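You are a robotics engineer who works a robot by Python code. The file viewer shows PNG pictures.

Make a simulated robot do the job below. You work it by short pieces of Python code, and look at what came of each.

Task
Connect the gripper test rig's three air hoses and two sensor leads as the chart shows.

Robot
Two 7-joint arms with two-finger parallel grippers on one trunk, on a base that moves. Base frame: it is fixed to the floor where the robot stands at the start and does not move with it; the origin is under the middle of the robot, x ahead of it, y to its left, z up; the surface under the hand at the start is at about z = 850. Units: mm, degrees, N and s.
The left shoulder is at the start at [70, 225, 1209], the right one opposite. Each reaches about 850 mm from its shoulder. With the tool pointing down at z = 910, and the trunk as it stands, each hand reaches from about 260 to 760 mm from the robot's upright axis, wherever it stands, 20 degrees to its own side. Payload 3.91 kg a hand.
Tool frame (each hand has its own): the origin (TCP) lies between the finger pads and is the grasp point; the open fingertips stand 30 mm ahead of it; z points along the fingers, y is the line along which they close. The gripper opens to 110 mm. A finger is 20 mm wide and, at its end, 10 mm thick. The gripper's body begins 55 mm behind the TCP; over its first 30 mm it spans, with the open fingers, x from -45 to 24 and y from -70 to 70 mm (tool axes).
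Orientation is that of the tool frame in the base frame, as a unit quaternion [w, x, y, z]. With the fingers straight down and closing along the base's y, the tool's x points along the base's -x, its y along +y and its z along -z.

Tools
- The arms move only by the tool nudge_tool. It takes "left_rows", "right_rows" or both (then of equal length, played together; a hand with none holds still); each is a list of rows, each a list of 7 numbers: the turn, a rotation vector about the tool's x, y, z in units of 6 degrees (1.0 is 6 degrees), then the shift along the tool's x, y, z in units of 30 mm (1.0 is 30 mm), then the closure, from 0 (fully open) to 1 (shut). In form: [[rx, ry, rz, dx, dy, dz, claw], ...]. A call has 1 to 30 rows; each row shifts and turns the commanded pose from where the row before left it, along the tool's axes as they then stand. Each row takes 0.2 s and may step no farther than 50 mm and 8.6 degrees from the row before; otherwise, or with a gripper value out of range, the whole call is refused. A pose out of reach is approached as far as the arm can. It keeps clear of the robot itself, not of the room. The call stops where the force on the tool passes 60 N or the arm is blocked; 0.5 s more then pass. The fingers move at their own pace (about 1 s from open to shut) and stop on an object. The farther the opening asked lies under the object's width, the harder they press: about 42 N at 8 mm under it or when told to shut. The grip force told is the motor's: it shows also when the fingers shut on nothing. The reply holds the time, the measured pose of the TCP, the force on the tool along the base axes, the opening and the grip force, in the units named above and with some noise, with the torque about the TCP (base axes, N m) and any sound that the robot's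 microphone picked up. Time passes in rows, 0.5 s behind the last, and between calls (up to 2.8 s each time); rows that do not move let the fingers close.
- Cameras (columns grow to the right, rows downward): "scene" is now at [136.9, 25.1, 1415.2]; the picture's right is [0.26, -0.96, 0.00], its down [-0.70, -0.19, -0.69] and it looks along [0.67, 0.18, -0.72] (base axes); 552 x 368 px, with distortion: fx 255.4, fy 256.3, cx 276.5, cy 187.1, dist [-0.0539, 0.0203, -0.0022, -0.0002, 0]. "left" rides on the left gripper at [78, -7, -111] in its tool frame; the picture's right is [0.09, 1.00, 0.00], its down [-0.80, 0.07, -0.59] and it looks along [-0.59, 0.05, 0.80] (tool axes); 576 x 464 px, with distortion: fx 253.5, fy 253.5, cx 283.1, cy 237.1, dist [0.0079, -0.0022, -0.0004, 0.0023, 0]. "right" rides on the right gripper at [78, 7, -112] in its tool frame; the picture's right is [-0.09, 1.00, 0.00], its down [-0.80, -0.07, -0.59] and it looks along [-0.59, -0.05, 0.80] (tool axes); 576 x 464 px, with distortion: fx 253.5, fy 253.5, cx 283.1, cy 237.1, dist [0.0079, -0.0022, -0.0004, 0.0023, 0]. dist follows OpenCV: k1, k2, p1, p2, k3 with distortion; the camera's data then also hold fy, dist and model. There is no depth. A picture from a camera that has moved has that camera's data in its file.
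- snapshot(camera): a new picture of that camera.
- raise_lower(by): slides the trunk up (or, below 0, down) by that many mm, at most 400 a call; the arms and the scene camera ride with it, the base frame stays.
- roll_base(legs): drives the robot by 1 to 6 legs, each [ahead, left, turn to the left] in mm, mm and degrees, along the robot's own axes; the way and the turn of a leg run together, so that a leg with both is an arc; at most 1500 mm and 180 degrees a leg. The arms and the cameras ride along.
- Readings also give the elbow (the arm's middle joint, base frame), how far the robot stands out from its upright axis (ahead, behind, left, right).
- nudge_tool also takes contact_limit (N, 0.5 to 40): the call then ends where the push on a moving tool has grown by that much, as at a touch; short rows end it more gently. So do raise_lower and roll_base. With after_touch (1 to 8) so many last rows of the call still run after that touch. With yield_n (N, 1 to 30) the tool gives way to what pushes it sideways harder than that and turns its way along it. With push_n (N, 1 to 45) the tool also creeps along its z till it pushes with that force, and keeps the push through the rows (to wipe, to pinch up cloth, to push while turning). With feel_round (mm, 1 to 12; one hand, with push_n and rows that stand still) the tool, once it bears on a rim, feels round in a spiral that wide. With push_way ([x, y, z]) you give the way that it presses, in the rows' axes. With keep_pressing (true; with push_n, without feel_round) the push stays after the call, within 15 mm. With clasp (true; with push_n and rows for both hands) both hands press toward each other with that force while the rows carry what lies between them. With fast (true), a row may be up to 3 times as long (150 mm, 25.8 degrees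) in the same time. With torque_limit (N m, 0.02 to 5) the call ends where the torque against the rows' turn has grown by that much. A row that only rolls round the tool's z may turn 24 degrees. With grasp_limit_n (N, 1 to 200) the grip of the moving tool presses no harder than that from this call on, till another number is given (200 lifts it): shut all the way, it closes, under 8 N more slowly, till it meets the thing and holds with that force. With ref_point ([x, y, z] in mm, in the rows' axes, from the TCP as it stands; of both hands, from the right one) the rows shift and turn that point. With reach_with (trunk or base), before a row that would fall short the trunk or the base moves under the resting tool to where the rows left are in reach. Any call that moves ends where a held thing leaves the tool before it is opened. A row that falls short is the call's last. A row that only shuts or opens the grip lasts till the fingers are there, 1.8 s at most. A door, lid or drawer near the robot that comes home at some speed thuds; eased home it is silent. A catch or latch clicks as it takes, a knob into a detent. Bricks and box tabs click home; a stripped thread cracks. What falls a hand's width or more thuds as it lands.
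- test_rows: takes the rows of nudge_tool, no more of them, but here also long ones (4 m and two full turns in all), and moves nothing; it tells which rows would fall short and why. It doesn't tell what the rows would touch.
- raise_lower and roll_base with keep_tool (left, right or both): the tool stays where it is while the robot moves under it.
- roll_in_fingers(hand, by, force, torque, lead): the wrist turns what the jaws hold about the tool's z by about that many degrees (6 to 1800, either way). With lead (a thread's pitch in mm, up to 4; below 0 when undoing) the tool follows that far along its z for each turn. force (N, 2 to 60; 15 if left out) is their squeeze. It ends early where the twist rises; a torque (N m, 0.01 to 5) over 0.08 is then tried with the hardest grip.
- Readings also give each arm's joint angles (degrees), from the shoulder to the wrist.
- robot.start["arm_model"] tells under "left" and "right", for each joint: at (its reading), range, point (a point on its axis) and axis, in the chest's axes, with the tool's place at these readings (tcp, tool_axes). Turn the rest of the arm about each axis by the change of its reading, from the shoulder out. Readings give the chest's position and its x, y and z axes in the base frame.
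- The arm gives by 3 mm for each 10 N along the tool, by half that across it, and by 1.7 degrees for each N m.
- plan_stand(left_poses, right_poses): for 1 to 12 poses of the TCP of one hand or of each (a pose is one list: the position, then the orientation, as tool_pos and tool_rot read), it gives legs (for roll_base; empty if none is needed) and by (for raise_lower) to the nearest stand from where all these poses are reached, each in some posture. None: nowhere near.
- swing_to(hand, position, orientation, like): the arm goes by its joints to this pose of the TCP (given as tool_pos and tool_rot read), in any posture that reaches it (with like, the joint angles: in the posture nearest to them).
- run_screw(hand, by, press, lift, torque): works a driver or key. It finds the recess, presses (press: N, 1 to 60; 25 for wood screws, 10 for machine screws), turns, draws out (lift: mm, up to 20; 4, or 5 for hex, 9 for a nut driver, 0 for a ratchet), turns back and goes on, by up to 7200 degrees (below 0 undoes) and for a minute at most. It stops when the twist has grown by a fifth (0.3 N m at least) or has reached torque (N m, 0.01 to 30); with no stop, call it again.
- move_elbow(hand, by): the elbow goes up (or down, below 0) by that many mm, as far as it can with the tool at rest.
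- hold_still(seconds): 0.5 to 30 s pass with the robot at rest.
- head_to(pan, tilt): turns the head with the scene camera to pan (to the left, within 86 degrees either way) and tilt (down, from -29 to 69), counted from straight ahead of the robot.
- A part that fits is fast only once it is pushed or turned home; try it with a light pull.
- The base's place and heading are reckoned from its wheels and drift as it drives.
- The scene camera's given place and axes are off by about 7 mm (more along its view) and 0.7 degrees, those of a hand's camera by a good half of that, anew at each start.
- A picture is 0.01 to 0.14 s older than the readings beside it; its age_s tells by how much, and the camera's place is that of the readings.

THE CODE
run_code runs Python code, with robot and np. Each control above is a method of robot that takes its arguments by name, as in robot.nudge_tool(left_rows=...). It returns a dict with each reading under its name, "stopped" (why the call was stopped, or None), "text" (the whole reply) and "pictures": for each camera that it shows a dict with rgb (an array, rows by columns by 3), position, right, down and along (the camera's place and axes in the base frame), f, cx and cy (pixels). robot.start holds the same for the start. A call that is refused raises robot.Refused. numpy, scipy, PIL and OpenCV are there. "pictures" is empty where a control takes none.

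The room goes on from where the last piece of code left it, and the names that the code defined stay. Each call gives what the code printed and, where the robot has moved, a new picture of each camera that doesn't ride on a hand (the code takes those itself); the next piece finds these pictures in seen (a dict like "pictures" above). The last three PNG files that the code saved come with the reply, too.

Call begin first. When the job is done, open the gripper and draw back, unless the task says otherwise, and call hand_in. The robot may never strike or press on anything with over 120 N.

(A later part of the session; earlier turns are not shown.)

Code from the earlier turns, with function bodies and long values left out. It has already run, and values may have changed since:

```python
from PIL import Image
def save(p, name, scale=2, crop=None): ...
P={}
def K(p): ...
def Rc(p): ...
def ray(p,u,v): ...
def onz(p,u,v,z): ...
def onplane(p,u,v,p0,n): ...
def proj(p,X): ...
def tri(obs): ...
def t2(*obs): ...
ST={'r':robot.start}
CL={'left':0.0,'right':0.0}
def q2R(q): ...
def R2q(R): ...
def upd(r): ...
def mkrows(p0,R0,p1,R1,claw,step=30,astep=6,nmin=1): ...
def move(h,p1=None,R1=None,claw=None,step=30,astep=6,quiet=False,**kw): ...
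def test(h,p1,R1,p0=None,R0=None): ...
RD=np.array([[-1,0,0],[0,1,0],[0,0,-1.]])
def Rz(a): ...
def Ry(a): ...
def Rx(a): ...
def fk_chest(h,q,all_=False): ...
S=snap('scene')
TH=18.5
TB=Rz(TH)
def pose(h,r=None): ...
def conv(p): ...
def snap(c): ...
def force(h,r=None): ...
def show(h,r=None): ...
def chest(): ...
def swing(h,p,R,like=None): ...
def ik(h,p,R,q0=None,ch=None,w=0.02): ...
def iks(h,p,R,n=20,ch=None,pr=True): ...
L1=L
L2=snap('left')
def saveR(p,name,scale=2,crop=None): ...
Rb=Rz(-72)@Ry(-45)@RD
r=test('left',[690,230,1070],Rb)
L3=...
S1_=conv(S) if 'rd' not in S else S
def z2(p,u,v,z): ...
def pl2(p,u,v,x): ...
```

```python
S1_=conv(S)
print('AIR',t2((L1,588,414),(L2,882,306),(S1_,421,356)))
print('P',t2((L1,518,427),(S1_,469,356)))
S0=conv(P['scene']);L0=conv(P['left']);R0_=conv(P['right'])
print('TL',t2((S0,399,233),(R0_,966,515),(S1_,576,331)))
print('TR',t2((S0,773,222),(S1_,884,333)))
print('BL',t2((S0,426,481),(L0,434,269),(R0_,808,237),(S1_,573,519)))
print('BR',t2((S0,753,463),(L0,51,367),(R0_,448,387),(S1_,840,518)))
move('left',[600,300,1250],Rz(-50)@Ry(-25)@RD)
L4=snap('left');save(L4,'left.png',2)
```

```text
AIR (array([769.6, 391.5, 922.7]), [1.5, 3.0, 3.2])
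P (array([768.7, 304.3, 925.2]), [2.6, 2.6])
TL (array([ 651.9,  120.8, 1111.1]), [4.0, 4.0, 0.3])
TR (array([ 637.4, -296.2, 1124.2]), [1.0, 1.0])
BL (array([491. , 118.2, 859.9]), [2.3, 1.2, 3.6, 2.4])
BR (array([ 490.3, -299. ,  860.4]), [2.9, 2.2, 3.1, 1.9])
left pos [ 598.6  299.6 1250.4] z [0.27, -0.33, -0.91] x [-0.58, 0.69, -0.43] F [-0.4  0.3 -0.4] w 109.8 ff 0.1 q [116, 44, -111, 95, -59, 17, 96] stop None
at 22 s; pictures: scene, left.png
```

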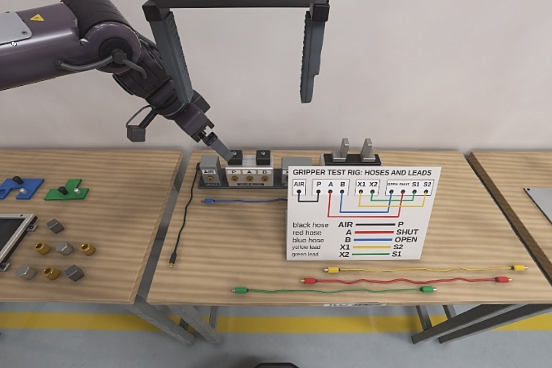

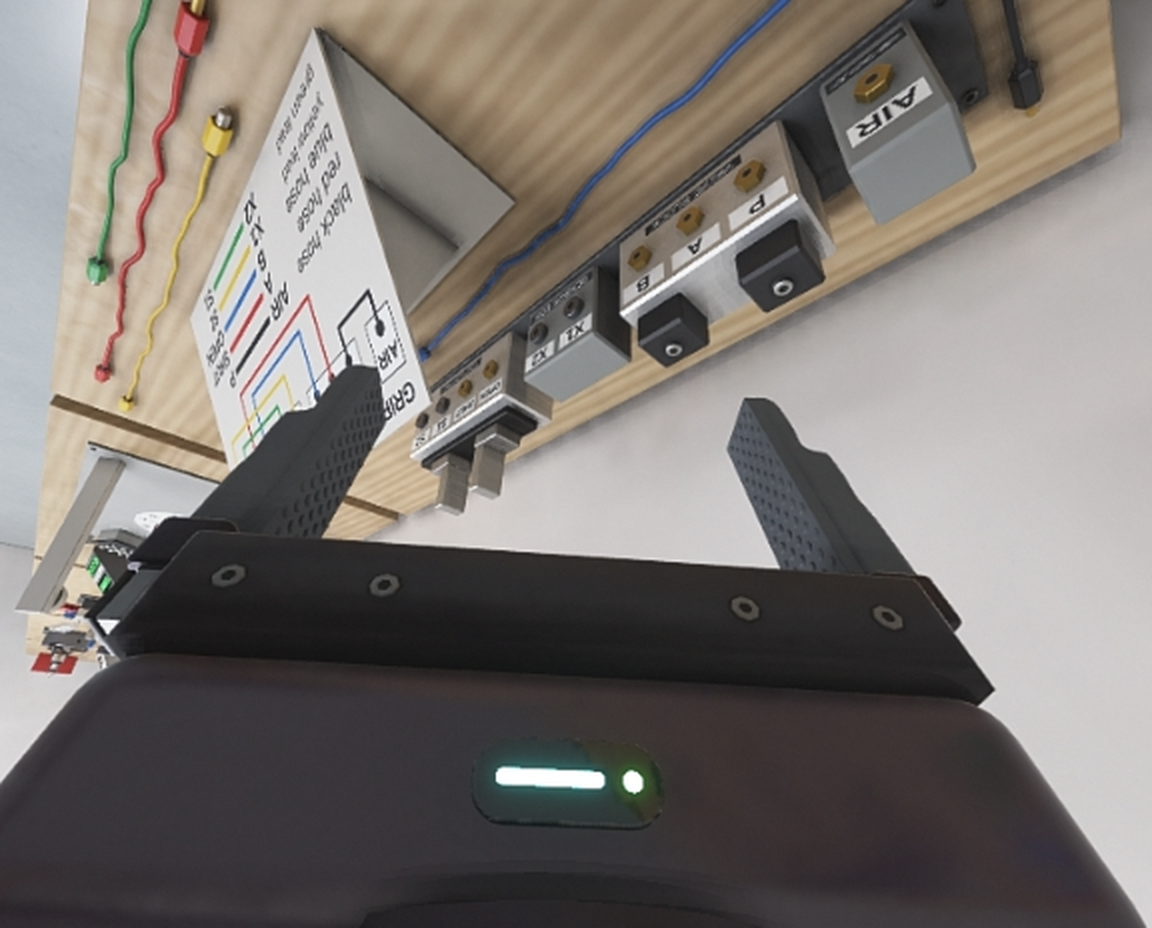

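```python
print('TL',t2((S0,399,233),(L4,431,402),(S1_,576,331)))
print('BL',t2((L4,316,29),(L0,434,269),(L1,260,218),(L2,260,306)))
print('BR',t2((L4,191,316),(L0,51,367)))
print('foot BL',t2((L4,515,203),(L2,487,444),(L3,500,92)))
move('left',[450,450,1280],Rz(-20)@Ry(-15)@RD)
def base():
    x,y,h=ST['r']['robot x, y, heading'];p=TB.T@np.array([x,y,0]);return np.array([p[0],p[1],h-TH])
def drive(u,v,**kw):
    b=base();d=Rz(b[2]).T@np.array([u-b[0],v-b[1],0])
    r=upd(robot.roll_base(legs=[[float(d[0]),float(d[1]),0]],**kw));print('base',base(),r['stopped']);return r
print(base())
drive(85,-40)
print(chest())
def frame(z,y):
    z=np.array(z,float);z/=np.linalg.norm(z);y=np.array(y,float);y-=z*(y@z);y/=np.linalg.norm(y);return np.array([np.cross(y,z),y,z]).T
for sy in(1,-1):
  Re=frame([-.5,0,-.866],[-.866*sy,0,.5*sy]);print('x',Re[:,0])
  for v in(-90,-450):
    o=iks('right',[630,v,1090],Re,n=12);print()
```

```text
TL (array([ 640.8,  121.1, 1120.2]), [0.8, 1.6, 1.2])
BL (array([491.9, 114.1, 850.8]), [1.9, 0.6, 1.6, 1.6])
BR (array([ 492.3, -314.6,  843.5]), [0.7, 0.7])
foot BL (array([681.8, 119.3, 856. ]), [2.2, 2.4, 0.4])
left pos [ 450.9  449.8 1279.3] z [0.24, -0.09, -0.97] x [-0.91, 0.33, -0.26] F [ 0.4 -0.7  0.3] w 109.8 ff 0.0 q [141, 72, -121, 122, -84, 15, 119] stop None
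[ 21.8 147.6   0.1]
base [ 78.7 -40.2   0.2] None
(array([  85.6,  -43.1, 1408.1]), array([[ 1., -0.,  0.],
       [ 0.,  1., -0.],
       [-0.,  0.,  1.]]))
x [-0. -1.  0.]


x [0. 1. 0.]
at 26 s; pictures: scene
```

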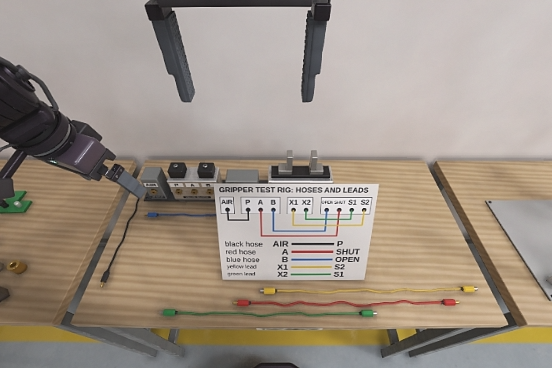

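```python
import time
t=time.time()
def best(h,p,R,ch,seeds=([90,30,-110,80,-60,10,120],[90,30,-110,80,-60,10,30],[90,30,-110,80,-60,10,-90],[20,10,0,90,20,-90,0],[20,10,0,90,20,-90,-90],[20,10,0,90,20,-90,90])):
    b=None
    for s in seeds:
        q,e,m=ik(h,p,R,s,ch)
        sc=m if e<2 else -e
        if b is None or sc>b[0]: b=(round(sc),np.round(q).astype(int).tolist())
    return b
for cz in(1440,1300):
  for cv in(-40,150):
    ch=(np.array([85,cv,cz]),np.eye(3))
    for a in(0,30,55):
      for sy in(1,-1):
        z=np.cos(np.radians(a))*np.array([-.5,0,-.866])+np.sin(np.radians(a))*np.array([0,1,0])
        Re=frame(z,[-.866*sy,0,.5*sy])
        print(cz,cv,a,sy,best('right',[625,-90,1090],Re,ch))
print(time.time()-t)
```

```text
1440 -40 0 1 (0, [67, -12, 24, 4, -63, -115, -14])
1440 -40 0 -1 (0, [67, -22, -20, 4, 63, -115, 48])
1440 -40 30 1 (19, [89, 8, -128, 46, -53, 65, 59])
1440 -40 30 -1 (17, [90, 8, -130, 49, -47, 66, -116])
1440 -40 55 1 (36, [75, 25, -103, 54, -48, 58, 57])
1440 -40 55 -1 (39, [78, 26, -108, 57, -39, 60, -115])
1440 150 0 1 (-12, [91, 5, -147, 36, -84, 59, 20])
1440 150 0 -1 (-12, [91, 5, -147, 36, -84, 59, -160])
1440 150 30 1 (0, [93, 20, -147, 45, -50, 79, 44])
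1440 150 30 -1 (0, [93, 20, -147, 46, -48, 79, -134])
1440 150 55 1 (19, [83, 34, -128, 46, -40, 83, 50])
1440 150 55 -1 (16, [84, 36, -131, 50, -25, 82, -117])
1300 -40 0 1 (-20, [112, -11, -147, 51, -72, 77, 49])
1300 -40 0 -1 (-20, [112, -11, -147, 51, -72, 77, -131])
1300 -40 30 1 (20, [107, 14, -127, 61, -54, 71, 67])
1300 -40 30 -1 (18, [108, 14, -129, 62, -50, 72, -109])
1300 -40 55 1 (34, [90, 34, -100, 72, -50, 58, 71])
1300 -40 55 -1 (39, [91, 35, -103, 73, -45, 59, -106])
1300 150 0 1 (-23, [114, 11, -147, 59, -84, 62, 26])
1300 150 0 -1 (-23, [114, 11, -147, 59, -84, 62, -154])
1300 150 30 1 (-6, [111, 22, -147, 55, -73, 83, 30])
1300 150 30 -1 (-6, [111, 22, -147, 55, -73, 83, -150])
1300 150 55 1 (16, [104, 42, -131, 62, -49, 83, 54])
1300 150 55 -1 (14, [106, 43, -133, 65, -41, 83, -119])
18.425983428955078
at 26 s; pictures: none, as the robot has not moved
```

```python
a=30
up=np.array([.5,0,.866]);nb=np.array([-.866,0,.5])
z=-np.cos(np.radians(a))*up+np.sin(np.radians(a))*np.array([0,1,0])
Re=frame(z,nb)
top=np.array([642,-92,1116.])
pre=top-z*85
print(pre,best('right',pre,Re,chest()))
r=test('right',pre,Re)
```

```text
[ 678.8 -134.5 1179.7] (4, [104, 8, -143, 45, -34, 86, 76])
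every row is in reach
at 26 s; pictures: scene
```

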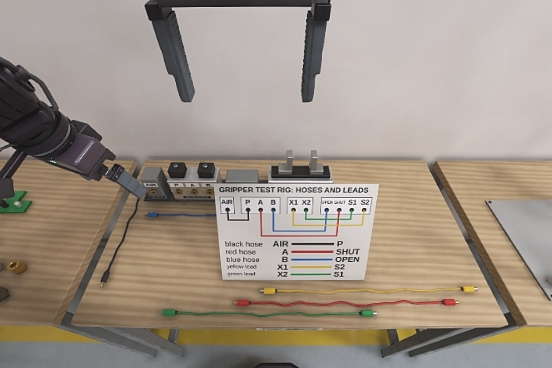

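```python
move('right',pre,Re,claw=0.45,step=25)
R1p=snap('right');save(R1p,'right.png',2)
L5=snap('left');save(L5,'left.png',2)
print(proj(R1p,[top,top+[0,200,0],top+[0,-100,0]])*2)
```

```text
right pos [ 677.6 -135.7 1180. ] z [-0.43, 0.5, -0.75] x [-0.25, -0.87, -0.43] F [-0.1  0.  -0.5] w 60.7 ff 0.0 q [106, 11, -145, 50, -24, 84, 85] stop None
[[563.1 344.6]
 [585.1 510.1]
 [525.8  59.5]]
at 31 s; pictures: scene, right.png, left.png
```

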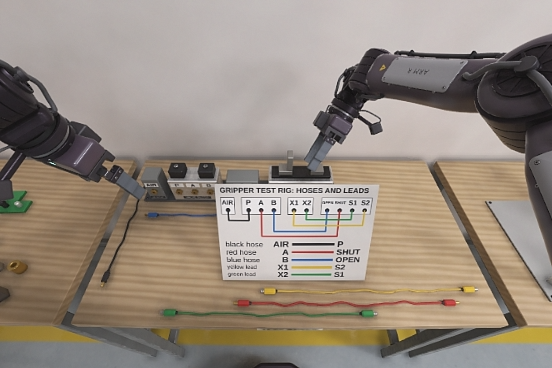

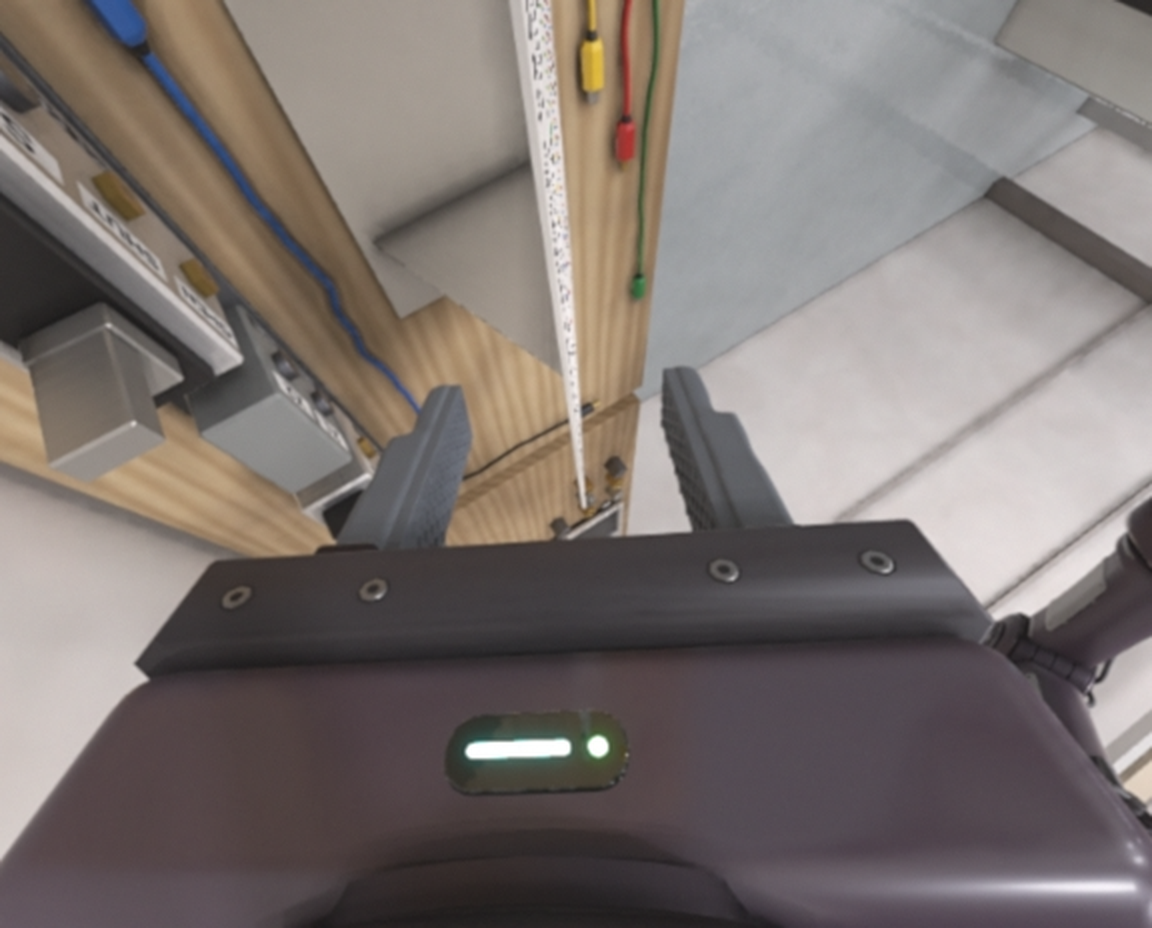

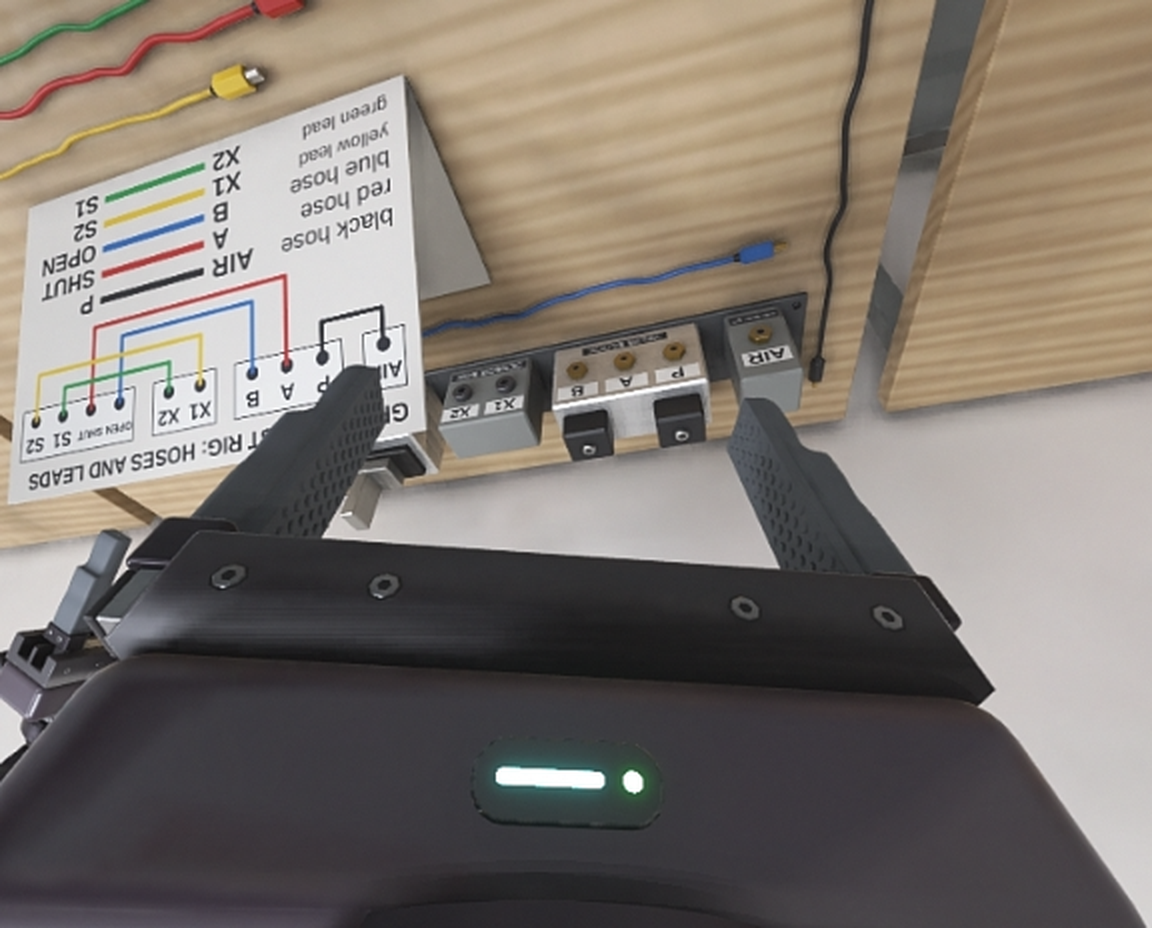

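```python
print('TL',t2((L5,423,433),(R1p,585,507),(L4,431,402)))
r=move('right',top+z*4,Re,step=15,contact_limit=5)
R2p=snap('right');save(R2p,'right.png',2)
```

```text
TL (array([ 642.8,  111.5, 1113.3]), [2.4, 2.7, 1.6])
right pos [ 639.3  -88.5 1115.3] z [-0.44, 0.5, -0.75] x [-0.25, -0.87, -0.43] F [0. 0. 0.] w 60.7 ff 0.1 q [101, 11, -139, 59, -25, 71, 85] stop None
at 35 s; pictures: scene, right.png
```

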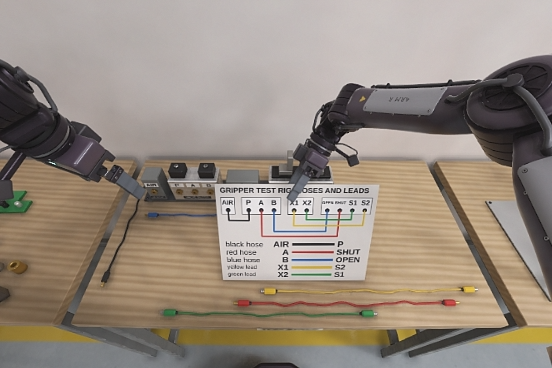

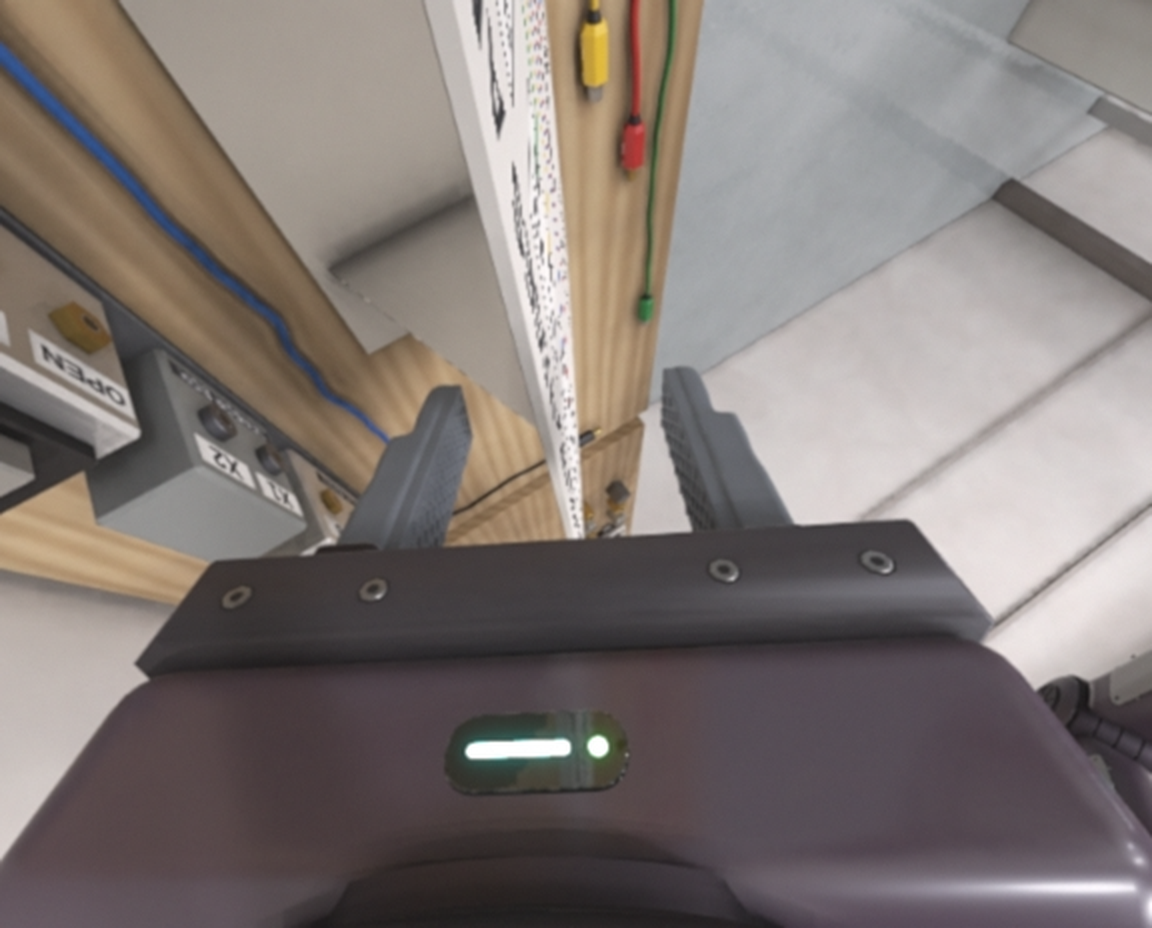

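```python
p,R=pose('right')
print(proj(R2p,p)*2)
move('right',p-R[:,1]*3.5+z*2,Re,claw=0.85)
def grip(h,c,n=1,**kw):
    CL[h]=c
    r=upd(robot.nudge_tool(**{h+'_rows':[[0,0,0,0,0,0,float(c)]]*n},**kw));show(h);return r
grip('right',0.91,3)
R3p=snap('right');save(R3p,'right.png',2)
```

```text
[564.1 465.2]
right pos [ 640.6  -88.6 1110.2] z [-0.43, 0.5, -0.75] x [-0.25, -0.86, -0.44] F [-0.7  0.1 -0.3] w 16.7 ff 0.1 q [100, 11, -139, 58, -25, 71, 85] stop None
right pos [ 640.3  -88.5 1110.5] z [-0.43, 0.5, -0.75] x [-0.25, -0.87, -0.43] F [-0.9 -0.3  0.1] w 9.5 ff 0.1 q [100, 11, -139, 58, -25, 71, 85] stop None
at 36 s; pictures: scene, right.png
```

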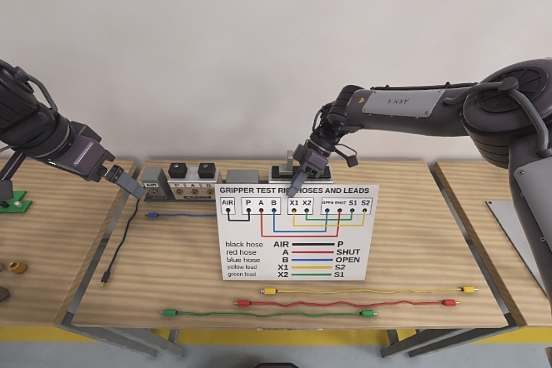

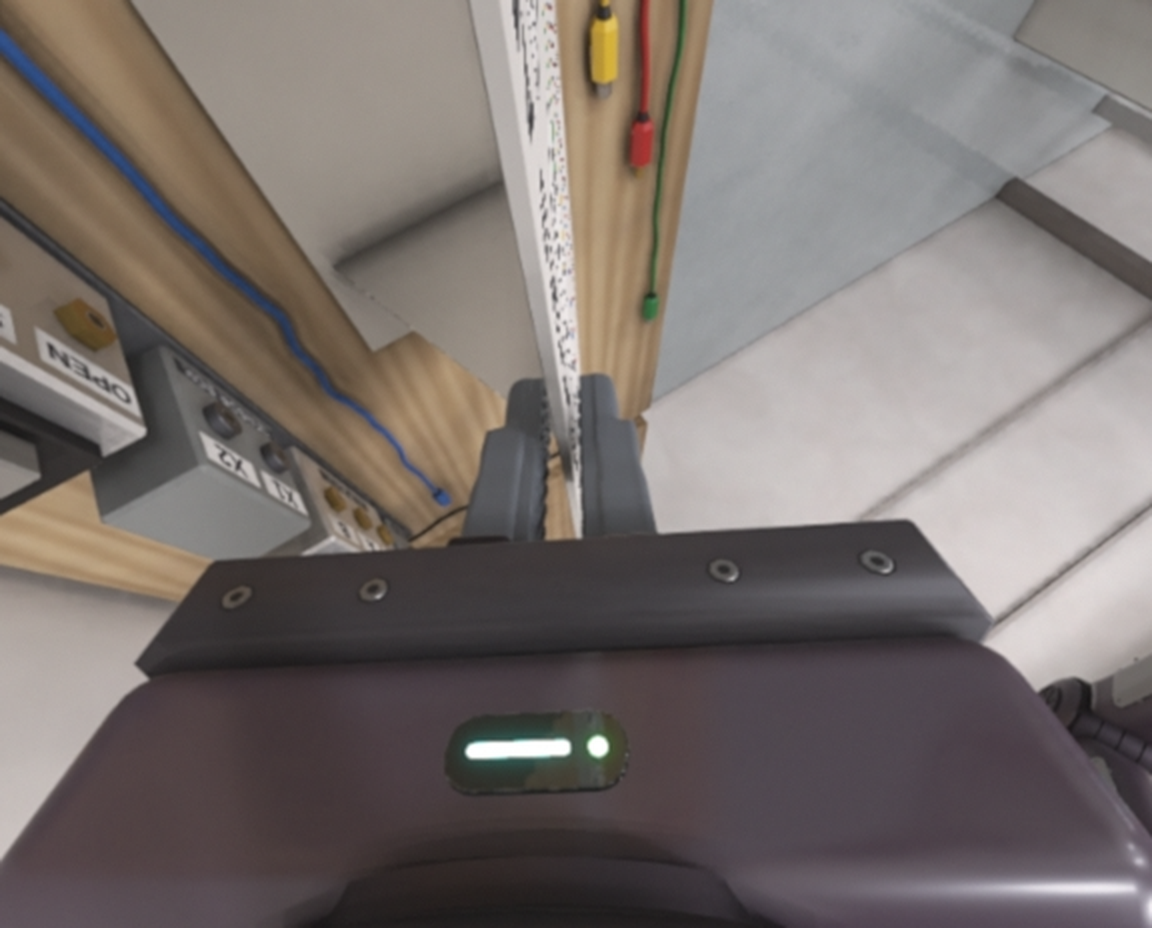

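```python
grip('right',1.0,3)
E_grip=pose('right');E_base=base();print(E_grip[0],E_base)
r=upd(robot.hold_still(seconds=1));show('right')
p,R=pose('right')
r=move('right',p+[0,0,8],R,step=2,contact_limit=12)
r=upd(robot.hold_still(seconds=1));show('right');print(r['right_ft_torque'])
```

```text
right pos [ 642.4  -86.5 1112. ] z [-0.43, 0.5, -0.75] x [-0.25, -0.87, -0.43] F [-0.2  0.5  1.3] w 2.6 ff 42.1 q [100, 10, -139, 57, -25, 71, 85] stop None
[ 642.4  -86.5 1112. ] [ 78.7 -40.    0.2]
right pos [ 642.4  -86.5 1112. ] z [-0.43, 0.5, -0.75] x [-0.25, -0.87, -0.43] F [-1.5  0.1  0. ] w 2.6 ff 42.0 q [100, 10, -139, 57, -25, 71, 85] stop None
right pos [ 641.2  -86.6 1117.7] z [-0.43, 0.5, -0.75] x [-0.25, -0.86, -0.44] F [-0.8 -0.5 -3. ] w 2.6 ff 42.3 q [102, 11, -139, 59, -26, 70, 85] stop None
right pos [ 641.5  -86.7 1118. ] z [-0.43, 0.5, -0.75] x [-0.25, -0.86, -0.44] F [-0.3  0.2 -3.3] w 2.6 ff 42.0 q [102, 11, -139, 59, -26, 70, 85] stop None
[0.07, -0.15, 0.01]
at 42 s; pictures: scene
```

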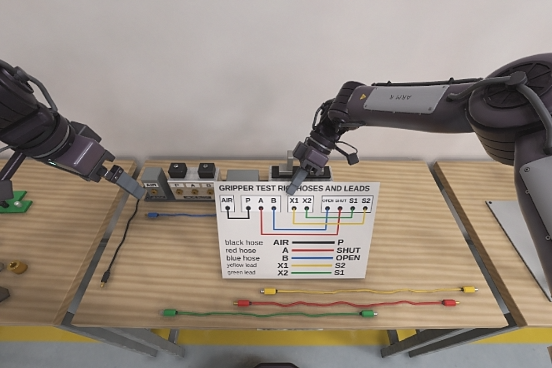

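```python
r=move('right',E_grip[0]+[-5,0,40],E_grip[1],step=8,contact_limit=10)
drive(79,-420)
show('right')
r=upd(robot.head_to(pan=0,tilt=45))
S2_=snap('scene');save(S2_,'scene.png',2)
Rpark=Rz(-90)@E_grip[1]
for pp in([640,-530,1152],[700,-610,1152],[700,-610,1112]): print(best('right',pp,Rpark,chest()))
```

```text
right pos [ 636.8  -87.5 1152. ] z [-0.43, 0.5, -0.75] x [-0.25, -0.86, -0.44] F [-0.9  0.2 -3.1] w 2.6 ff 42.1 q [106, 13, -138, 62, -28, 72, 85] stop None
base [  77.8 -426.3    0.5] None
right pos [ 634.6 -466.6 1152.6] z [-0.43, 0.5, -0.75] x [-0.25, -0.87, -0.43] F [ 0.8 -0.5 -2.8] w 2.6 ff 41.8 q [106, 13, -138, 63, -28, 72, 85] stop None
(28, [57, 50, -60, 107, -56, -22, 136])
(31, [63, 54, -64, 93, -53, -9, 125])
(33, [54, 51, -58, 90, -51, -11, 119])
at 47 s; pictures: scene, scene.png
```

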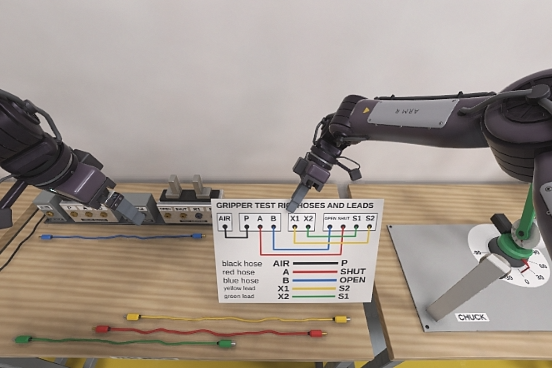

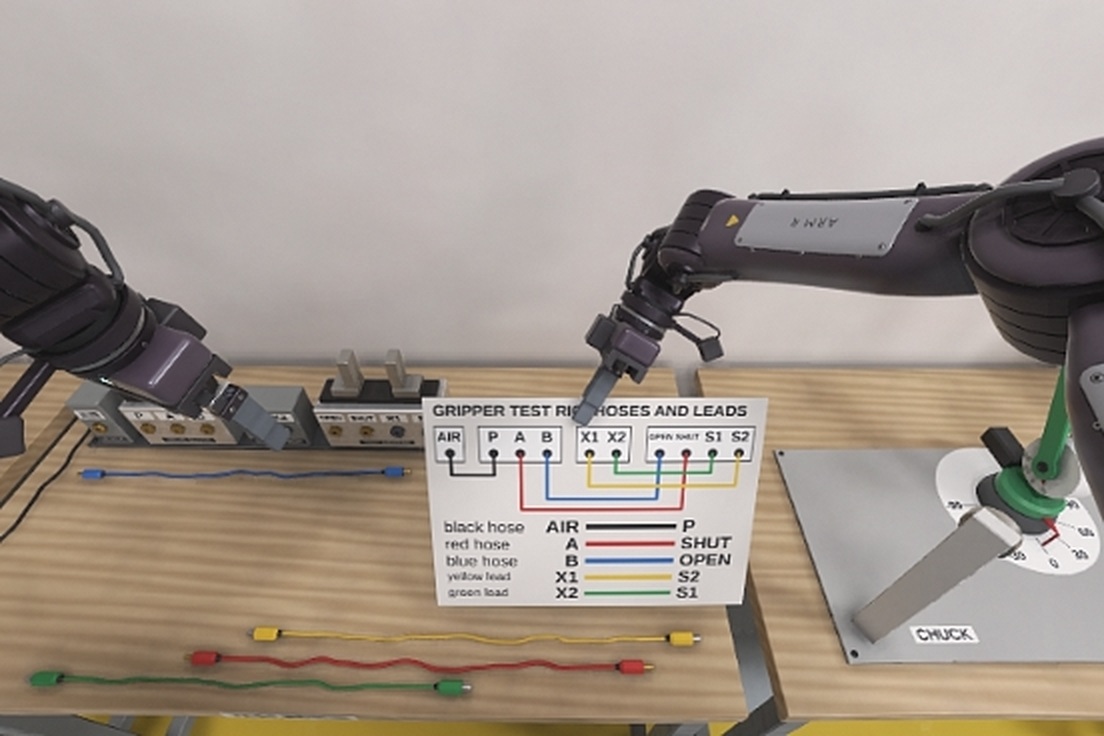

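```python
print('post base',z2(S2_,858,620,856),z2(S2_,875,642,856))
print('plate corners',z2(S2_,848,662,856),z2(S2_,776,450,856))
print('table right edge',z2(S2_,744,715,850),z2(S2_,728,610,850),z2(S2_,676,370,850))
print('rig right top',z2(S2_,447,380,965))
print('easel BL,BR',z2(S2_,439,605,892),z2(S2_,743,602,892))
print('yellow R',z2(S2_,681,638,861))
```

```text
post base [ 478.2 -864.5  856. ] [ 448.  -876.8  856. ]
plate corners [ 422.7 -828.2  856. ] [ 782.  -832.3  856. ]
table right edge [ 362.7 -670.8  850. ] [ 496.7 -679.5  850. ] [ 996.4 -681.5  850. ]
rig right top [ 852.3 -230.6  965. ]
easel BL,BR [ 487.  -262.9  892. ] [ 492.5 -689.2  892. ]
yellow R [ 454.7 -601.2  861. ]
at 47 s; pictures: none, as the robot has not moved
```

```python
Rg=pose('right')[1]
move('right',[635,-525,1152],Rg,step=20,contact_limit=8)
r=move('right',[655,-535,1152],Rz(-45)@Rg,astep=3,contact_limit=8)
if not r['stopped']: r=move('right',[730,-605,1152],Rz(-90)@E_grip[1],astep=3,step=10,contact_limit=8)
S3_=snap('scene');save(S3_,'scene.png',2)
```

```text
right pos [ 637.8 -522.1 1150.7] z [-0.43, 0.5, -0.75] x [-0.25, -0.87, -0.44] F [-0.   0.2 -3.3] w 2.6 ff 41.8 q [107, 17, -142, 64, -28, 74, 80] stop None
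right pos [ 653.9 -536.8 1153. ] z [0.04, 0.66, -0.75] x [-0.79, -0.44, -0.44] F [ 0.   0.6 -2. ] w 2.6 ff 41.5 q [102, 43, -119, 86, -33, 35, 111] stop None
right pos [ 728.2 -603.6 1151.2] z [0.5, 0.43, -0.75] x [-0.87, 0.25, -0.43] F [-0.5  0.4 -2.6] w 2.6 ff 42.2 q [97, 50, -112, 89, -32, 4, 141] stop None
at 59 s; pictures: scene, scene.png
```

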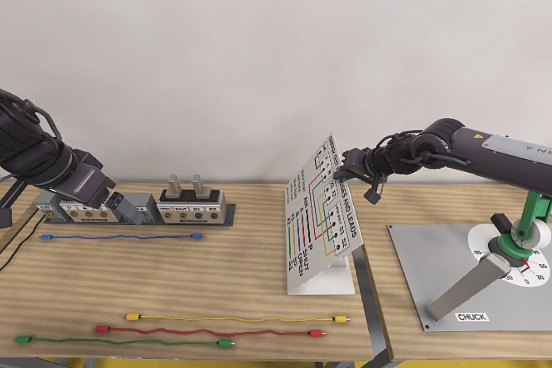

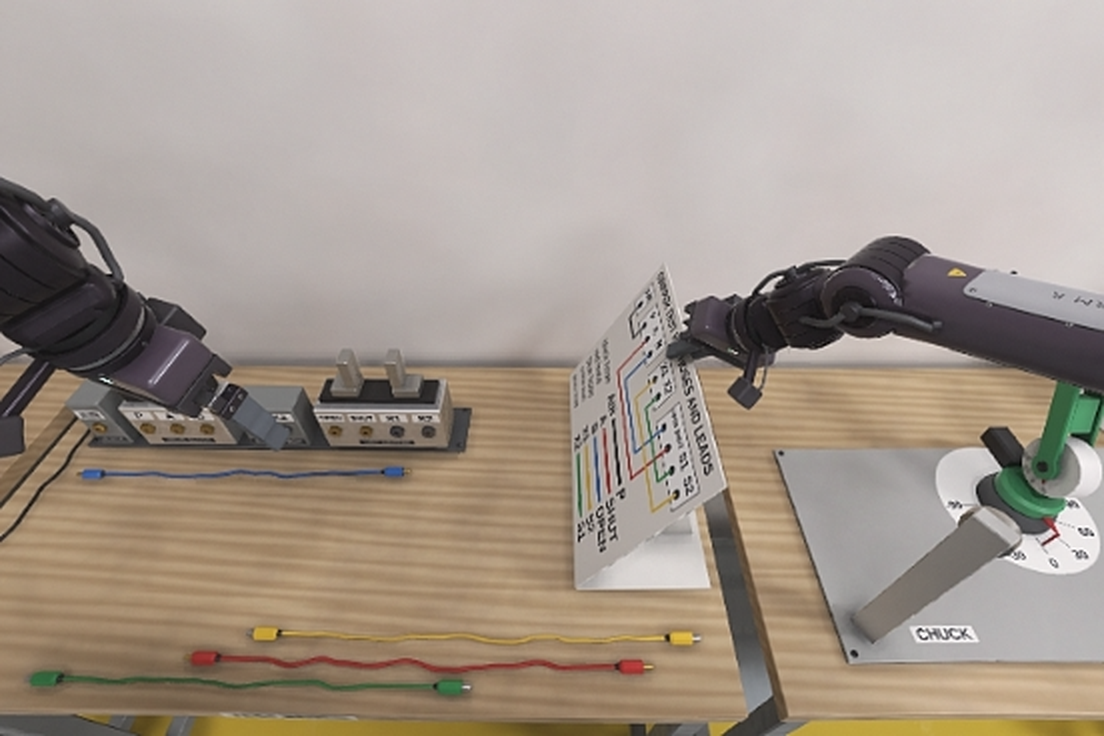

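```python
Rpk=Rz(-90)@E_grip[1]
move('right',[729,-604,1122],Rpk,step=10,contact_limit=6)
r=move('right',[729,-604,1108],Rpk,step=1.5,contact_limit=4)
r=upd(robot.hold_still(seconds=0.6));show('right')
E_park=pose('right');E_park_base=base()
if force('right')[2]>-1.5:
    grip('right',0.6,2)
    p,R=pose('right')
    Rpk_pic=snap('right');save(Rpk_pic,'right.png',1.5)
    move('right',p-R[:,2]*90,R,step=15,contact_limit=5)
```

```text
right pos [ 731.1 -604.1 1121.9] z [0.5, 0.43, -0.75] x [-0.87, 0.25, -0.43] F [ 0.6 -0.8 -2.6] w 2.6 ff 41.6 q [93, 49, -112, 87, -29, 4, 139] stop None
right pos [ 726.9 -605.3 1111.1] z [0.5, 0.44, -0.75] x [-0.87, 0.25, -0.43] F [-0.3 -0.4  0.6] w 2.6 ff 42.0 q [90, 49, -111, 86, -27, 3, 138] stop stopped in row 10 (right hand): the force on the tool changed by as much as was asked; the commanded pose now lies on the row's line, as far along as the tool got
right pos [ 727.  -605.3 1111.1] z [0.5, 0.44, -0.75] x [-0.87, 0.25, -0.43] F [-1.9 -0.1 -0.5] w 2.6 ff 42.2 q [90, 49, -111, 86, -27, 3, 138] stop None
right pos [ 728.  -603.8 1111.3] z [0.5, 0.43, -0.75] x [-0.86, 0.25, -0.44] F [ 0.2  0.3 -0.6] w 43.8 ff 0.1 q [90, 49, -111, 86, -27, 3, 138] stop None
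right pos [ 682.6 -644.8 1180.3] z [0.5, 0.43, -0.75] x [-0.86, 0.25, -0.44] F [ 1.1 -0.3  0.4] w 43.8 ff 0.0 q [98, 63, -108, 100, -37, 4, 137] stop None
at 70 s; pictures: scene, right.png
```

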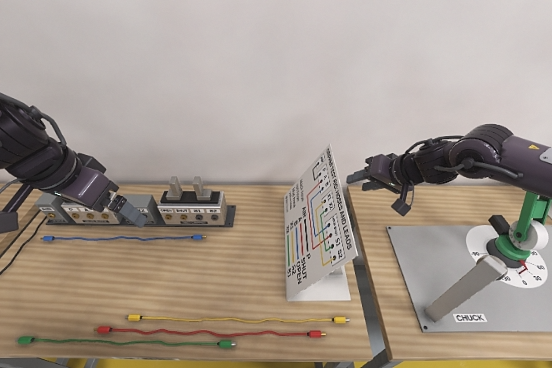

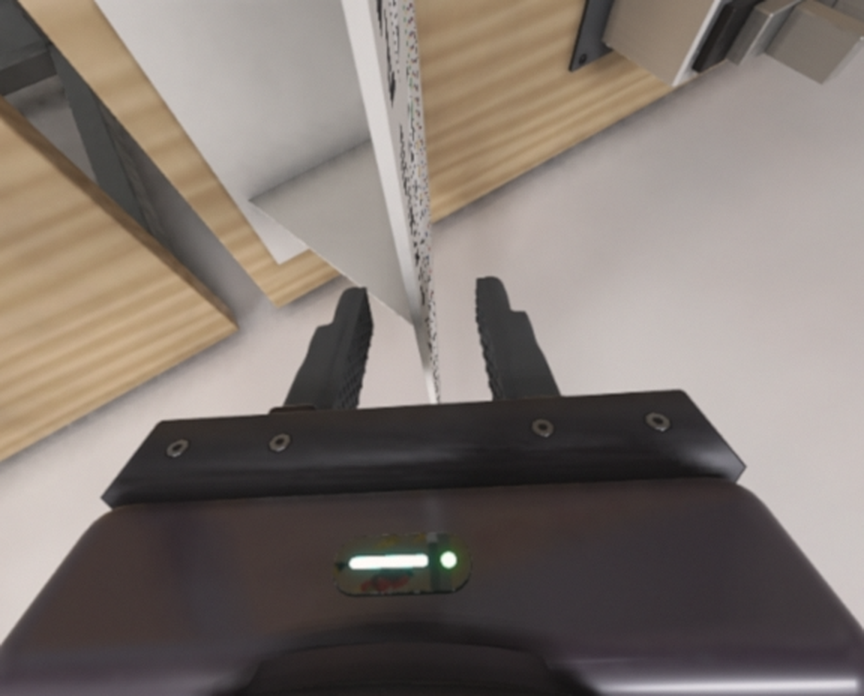

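```python
move('right',[600,-680,1300],Rz(20)@Ry(-25)@RD,step=25)
move('right',[430,-680,1300],Rz(20)@Ry(-25)@RD,step=25)
RF=np.array([[1,0,0],[0,-1,0],[0,0,-1.]])   # camera on the far side
def RP(yaw,t): return Rz(yaw)@Ry(-t)@RF
print(RP(0,35))
seeds=([80,40,-90,80,-50,10,-40],[20,10,0,90,20,-60,150])
for cz in(1400,1280):
  for cv in(-60,):
    ch=(np.array([85,cv,cz]),np.eye(3))
    for nm,p,yaw in[('AIR',[720,391,930],0),('X1',[720,106,930],0),('S2',[720,-195,930],0),('blueL',[714,380,882],90),('greenL',[395,235,882],90),('redL',[423,35,882],90),('blueR',[730,-125,882],-90),('greenR',[393,-270,882],-90),('blackN',[500,465,882],180),('blackF',[875,470,882],0)]:
        print(cz,cv,nm,[best('left',p,RP(yaw,35),ch,[s]) for s in seeds])
```

```text
right pos [ 600.3 -679.7 1297.6] z [0.4, 0.15, -0.91] x [-0.85, -0.31, -0.42] F [ 0.3  0.4 -0.6] w 43.8 ff 0.1 q [124, 63, -106, 111, -76, 7, 120] stop None
right pos [ 444.2 -680.  1301.3] z [0.39, 0.15, -0.91] x [-0.85, -0.31, -0.42] F [0.2 0.8 0. ] w 43.8 ff 0.0 q [164, 83, -129, 144, -84, 16, 133] stop None
   >> right hand out of reach, approached as far as the arm can: row 7 (row 7: joint 4, 5 at its end (1 is at the shoulder); short by 14.0 mm and 0.0 degrees)
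[[ 0.8  0.   0.6]
 [ 0.  -1.   0. ]
 [ 0.6  0.  -0.8]]
1400 -60 AIR [(51, [51, 51, -74, 53, -28, -6, -98]), (17, [45, -6, 65, 55, 19, -52, 100])]
1400 -60 X1 [(54, [48, 31, -72, 69, -29, -39, -88]), (8, [17, -15, 5, 71, 19, -50, 156])]
1400 -60 S2 [(-4, [51, -23, -64, 19, -7, -45, -108]), (-61, [24, -23, -27, 50, 27, -40, 172])]
1400 -60 blueL [(-13, [53, 12, -35, 7, 0, -58, -78]), (-13, [60, 7, 144, 7, 0, 52, 102])]
1400 -60 greenL [(8, [74, 25, -135, 96, -76, -28, 84]), (-31, [-9, -23, 5, 97, 84, -38, 172])]
1400 -60 redL [(3, [72, -12, -135, 72, -81, -5, 92]), (-106, [-16, -23, -20, 96, 84, -43, 172])]
1400 -60 blueR [(-34, [60, -13, -147, 7, 0, 44, -96]), (-34, [53, -17, 31, 7, 0, -50, 84])]
1400 -60 greenR [(25, [47, 2, -100, 75, -31, -19, -129]), (8, [-6, -15, -34, 75, -26, -57, 147])]
1400 -60 blackN [(-91, [47, 40, -147, 2, 47, 94, -172]), (17, [40, 27, 7, 19, 0, -96, -27])]
1400 -60 blackF [(-105, [60, 24, -139, 7, 0, 16, -46]), (-105, [54, 19, 43, 7, 0, -22, 134])]
1280 -60 AIR [(42, [60, 62, -71, 71, -42, -11, -92]), (16, [42, -7, 47, 73, 31, -70, 104])]
1280 -60 X1 [(32, [60, 37, -70, 83, -52, -42, -69]), (10, [20, -13, -4, 86, 36, -67, 147])]
1280 -60 S2 [(11, [58, -12, -63, 45, -34, -63, -86]), (-38, [31, -23, -38, 60, 43, -60, 172])]
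1280 -60 blueL [(34, [52, 25, -34, 37, -42, -81, -46]), (16, [79, -7, 113, 38, 40, 38, 133])]
1280 -60 greenL [(1, [101, 21, -146, 120, -74, -13, 95]), (-34, [-22, -23, -8, 122, 84, -31, 172])]
1280 -60 redL [(8, [99, -14, -135, 97, -76, 13, 104]), (-101, [-28, -23, -34, 118, 84, -27, 172])]
1280 -60 blueR [(13, [77, -9, -134, 22, -18, 51, -107]), (5, [56, -18, 22, 19, -22, -70, 113])]
1280 -60 greenR [(28, [58, 5, -94, 93, -46, -24, -112]), (0, [-15, -23, -35, 96, -18, -78, 135])]
1280 -60 blackN [(-31, [58, 40, -147, 2, 84, 115, -134]), (-28, [27, 27, 14, 54, 0, -115, -30])]
1280 -60 blackF [(-57, [70, 26, -147, 7, -1, 27, -41]), (-57, [63, 22, 35, 7, 0, -33, 140])]
at 74 s; pictures: scene
```

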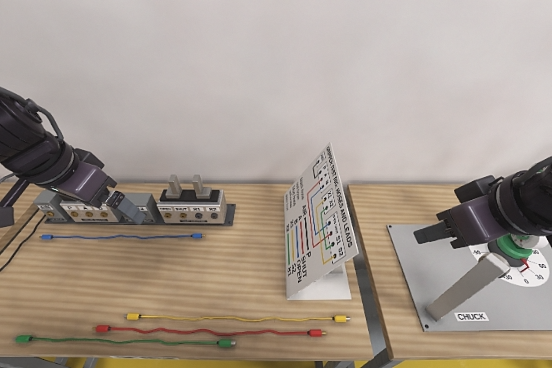

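```python
drive(85,-60)
r=upd(robot.raise_lower(by=-80))
show('left');show('right')
for i in range(8):
    r=upd(robot.hold_still(seconds=0.5)) if i<4 else upd(robot.snapshot(camera='left'))
    print(r['time'],pose('left')[0],pose('right')[0],chest()[0],base(),r['left_tool_rot'])
r=upd(robot.head_to(pan=5,tilt=48))
S4_=snap('scene');save(S4_,'scene.png',2)
```

```text
base [ 85.9 -52.5   0.7] None
left pos [ 512.4  249.3 1200.3] z [0.24, -0.09, -0.97] x [-0.91, 0.33, -0.26] F [-0.5 -0.  -0.3] w 109.8 ff 0.0 q [140, 72, -121, 122, -84, 14, 119] stop None
right pos [ 450.1 -306.7 1221.6] z [0.39, 0.15, -0.91] x [-0.85, -0.32, -0.42] F [0.7 0.3 0.8] w 43.8 ff 0.0 q [164, 82, -130, 144, -84, 16, 133] stop None
79.5 [ 512.5  249.4 1199.8] [ 450.8 -307.3 1221.7] [  86.9  -54.7 1331.4] [ 85.8 -52.4   0.7] [0.13, 0.008, 0.992, -0.001]
80.0 [ 512.5  249.4 1199.9] [ 450.8 -307.4 1221.7] [  86.9  -54.7 1331.4] [ 85.8 -52.4   0.7] [0.13, 0.008, 0.992, -0.001]
80.5 [ 512.4  249.4 1199.8] [ 450.7 -307.4 1221.6] [  86.9  -54.7 1331.4] [ 85.8 -52.4   0.7] [0.13, 0.008, 0.992, -0.001]
81.0 [ 512.4  249.4 1199.8] [ 450.7 -307.4 1221.6] [  86.9  -54.7 1331.4] [ 85.8 -52.4   0.7] [0.13, 0.008, 0.992, -0.001]
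Traceback (most recent call last):
  File "code26", line 7, in <module>
    print(r['time'],pose('left')[0],pose('right')[0],chest()[0],base(),r['left_tool_rot'])
          ~^^^^^^^^
KeyError: 'time'
at 81 s; pictures: scene
```

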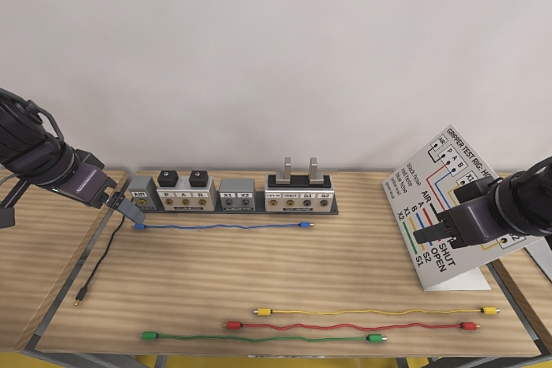

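```python
def snap(c):
    r=robot.snapshot(camera=c); p=conv(r['pictures'][c]); p['cam']=c
    if c!='scene': p['tool']=pose(c)
    p['base']=base()
    return p
def up180(p,name,scale=2,crop=None):
    im=Image.fromarray(p['rgb'])
    if crop: im=im.crop(crop)
    im=im.resize((int(im.width*scale),int(im.height*scale)),Image.LANCZOS).rotate(180); im.save(name)
V=[]
for i,(p,R) in enumerate([([660,290,980],Ry(-15)@RD),([660,90,980],Rz(-10)@Ry(-15)@RD),([660,-60,980],Rz(-25)@Ry(-15)@RD)]):
    move('left',p,R,claw=0)
    V.append(snap('left'));save(V[-1],'v%d.png'%i,2)
```

```text
left pos [661.6 291.3 980.3] z [0.26, 0.0, -0.97] x [-0.97, -0.0, -0.26] F [-0.3 -0.4 -0.2] w 109.8 ff 0.1 q [99, 51, -123, 83, -52, 0, 123] stop None
left pos [661.3  89.7 979.7] z [0.26, -0.04, -0.97] x [-0.95, 0.17, -0.26] F [ 0.4  0.2 -0.2] w 109.8 ff 0.0 q [95, 29, -116, 85, -57, -5, 136] stop None
left pos [657.5 -62.8 980.9] z [0.24, -0.11, -0.97] x [-0.88, 0.4, -0.26] F [-0.9  0.4  0. ] w 109.8 ff 0.0 q [93, 7, -114, 73, -57, -1, 132] stop None
at 88 s; pictures: scene, v0.png, v1.png, v2.png
```

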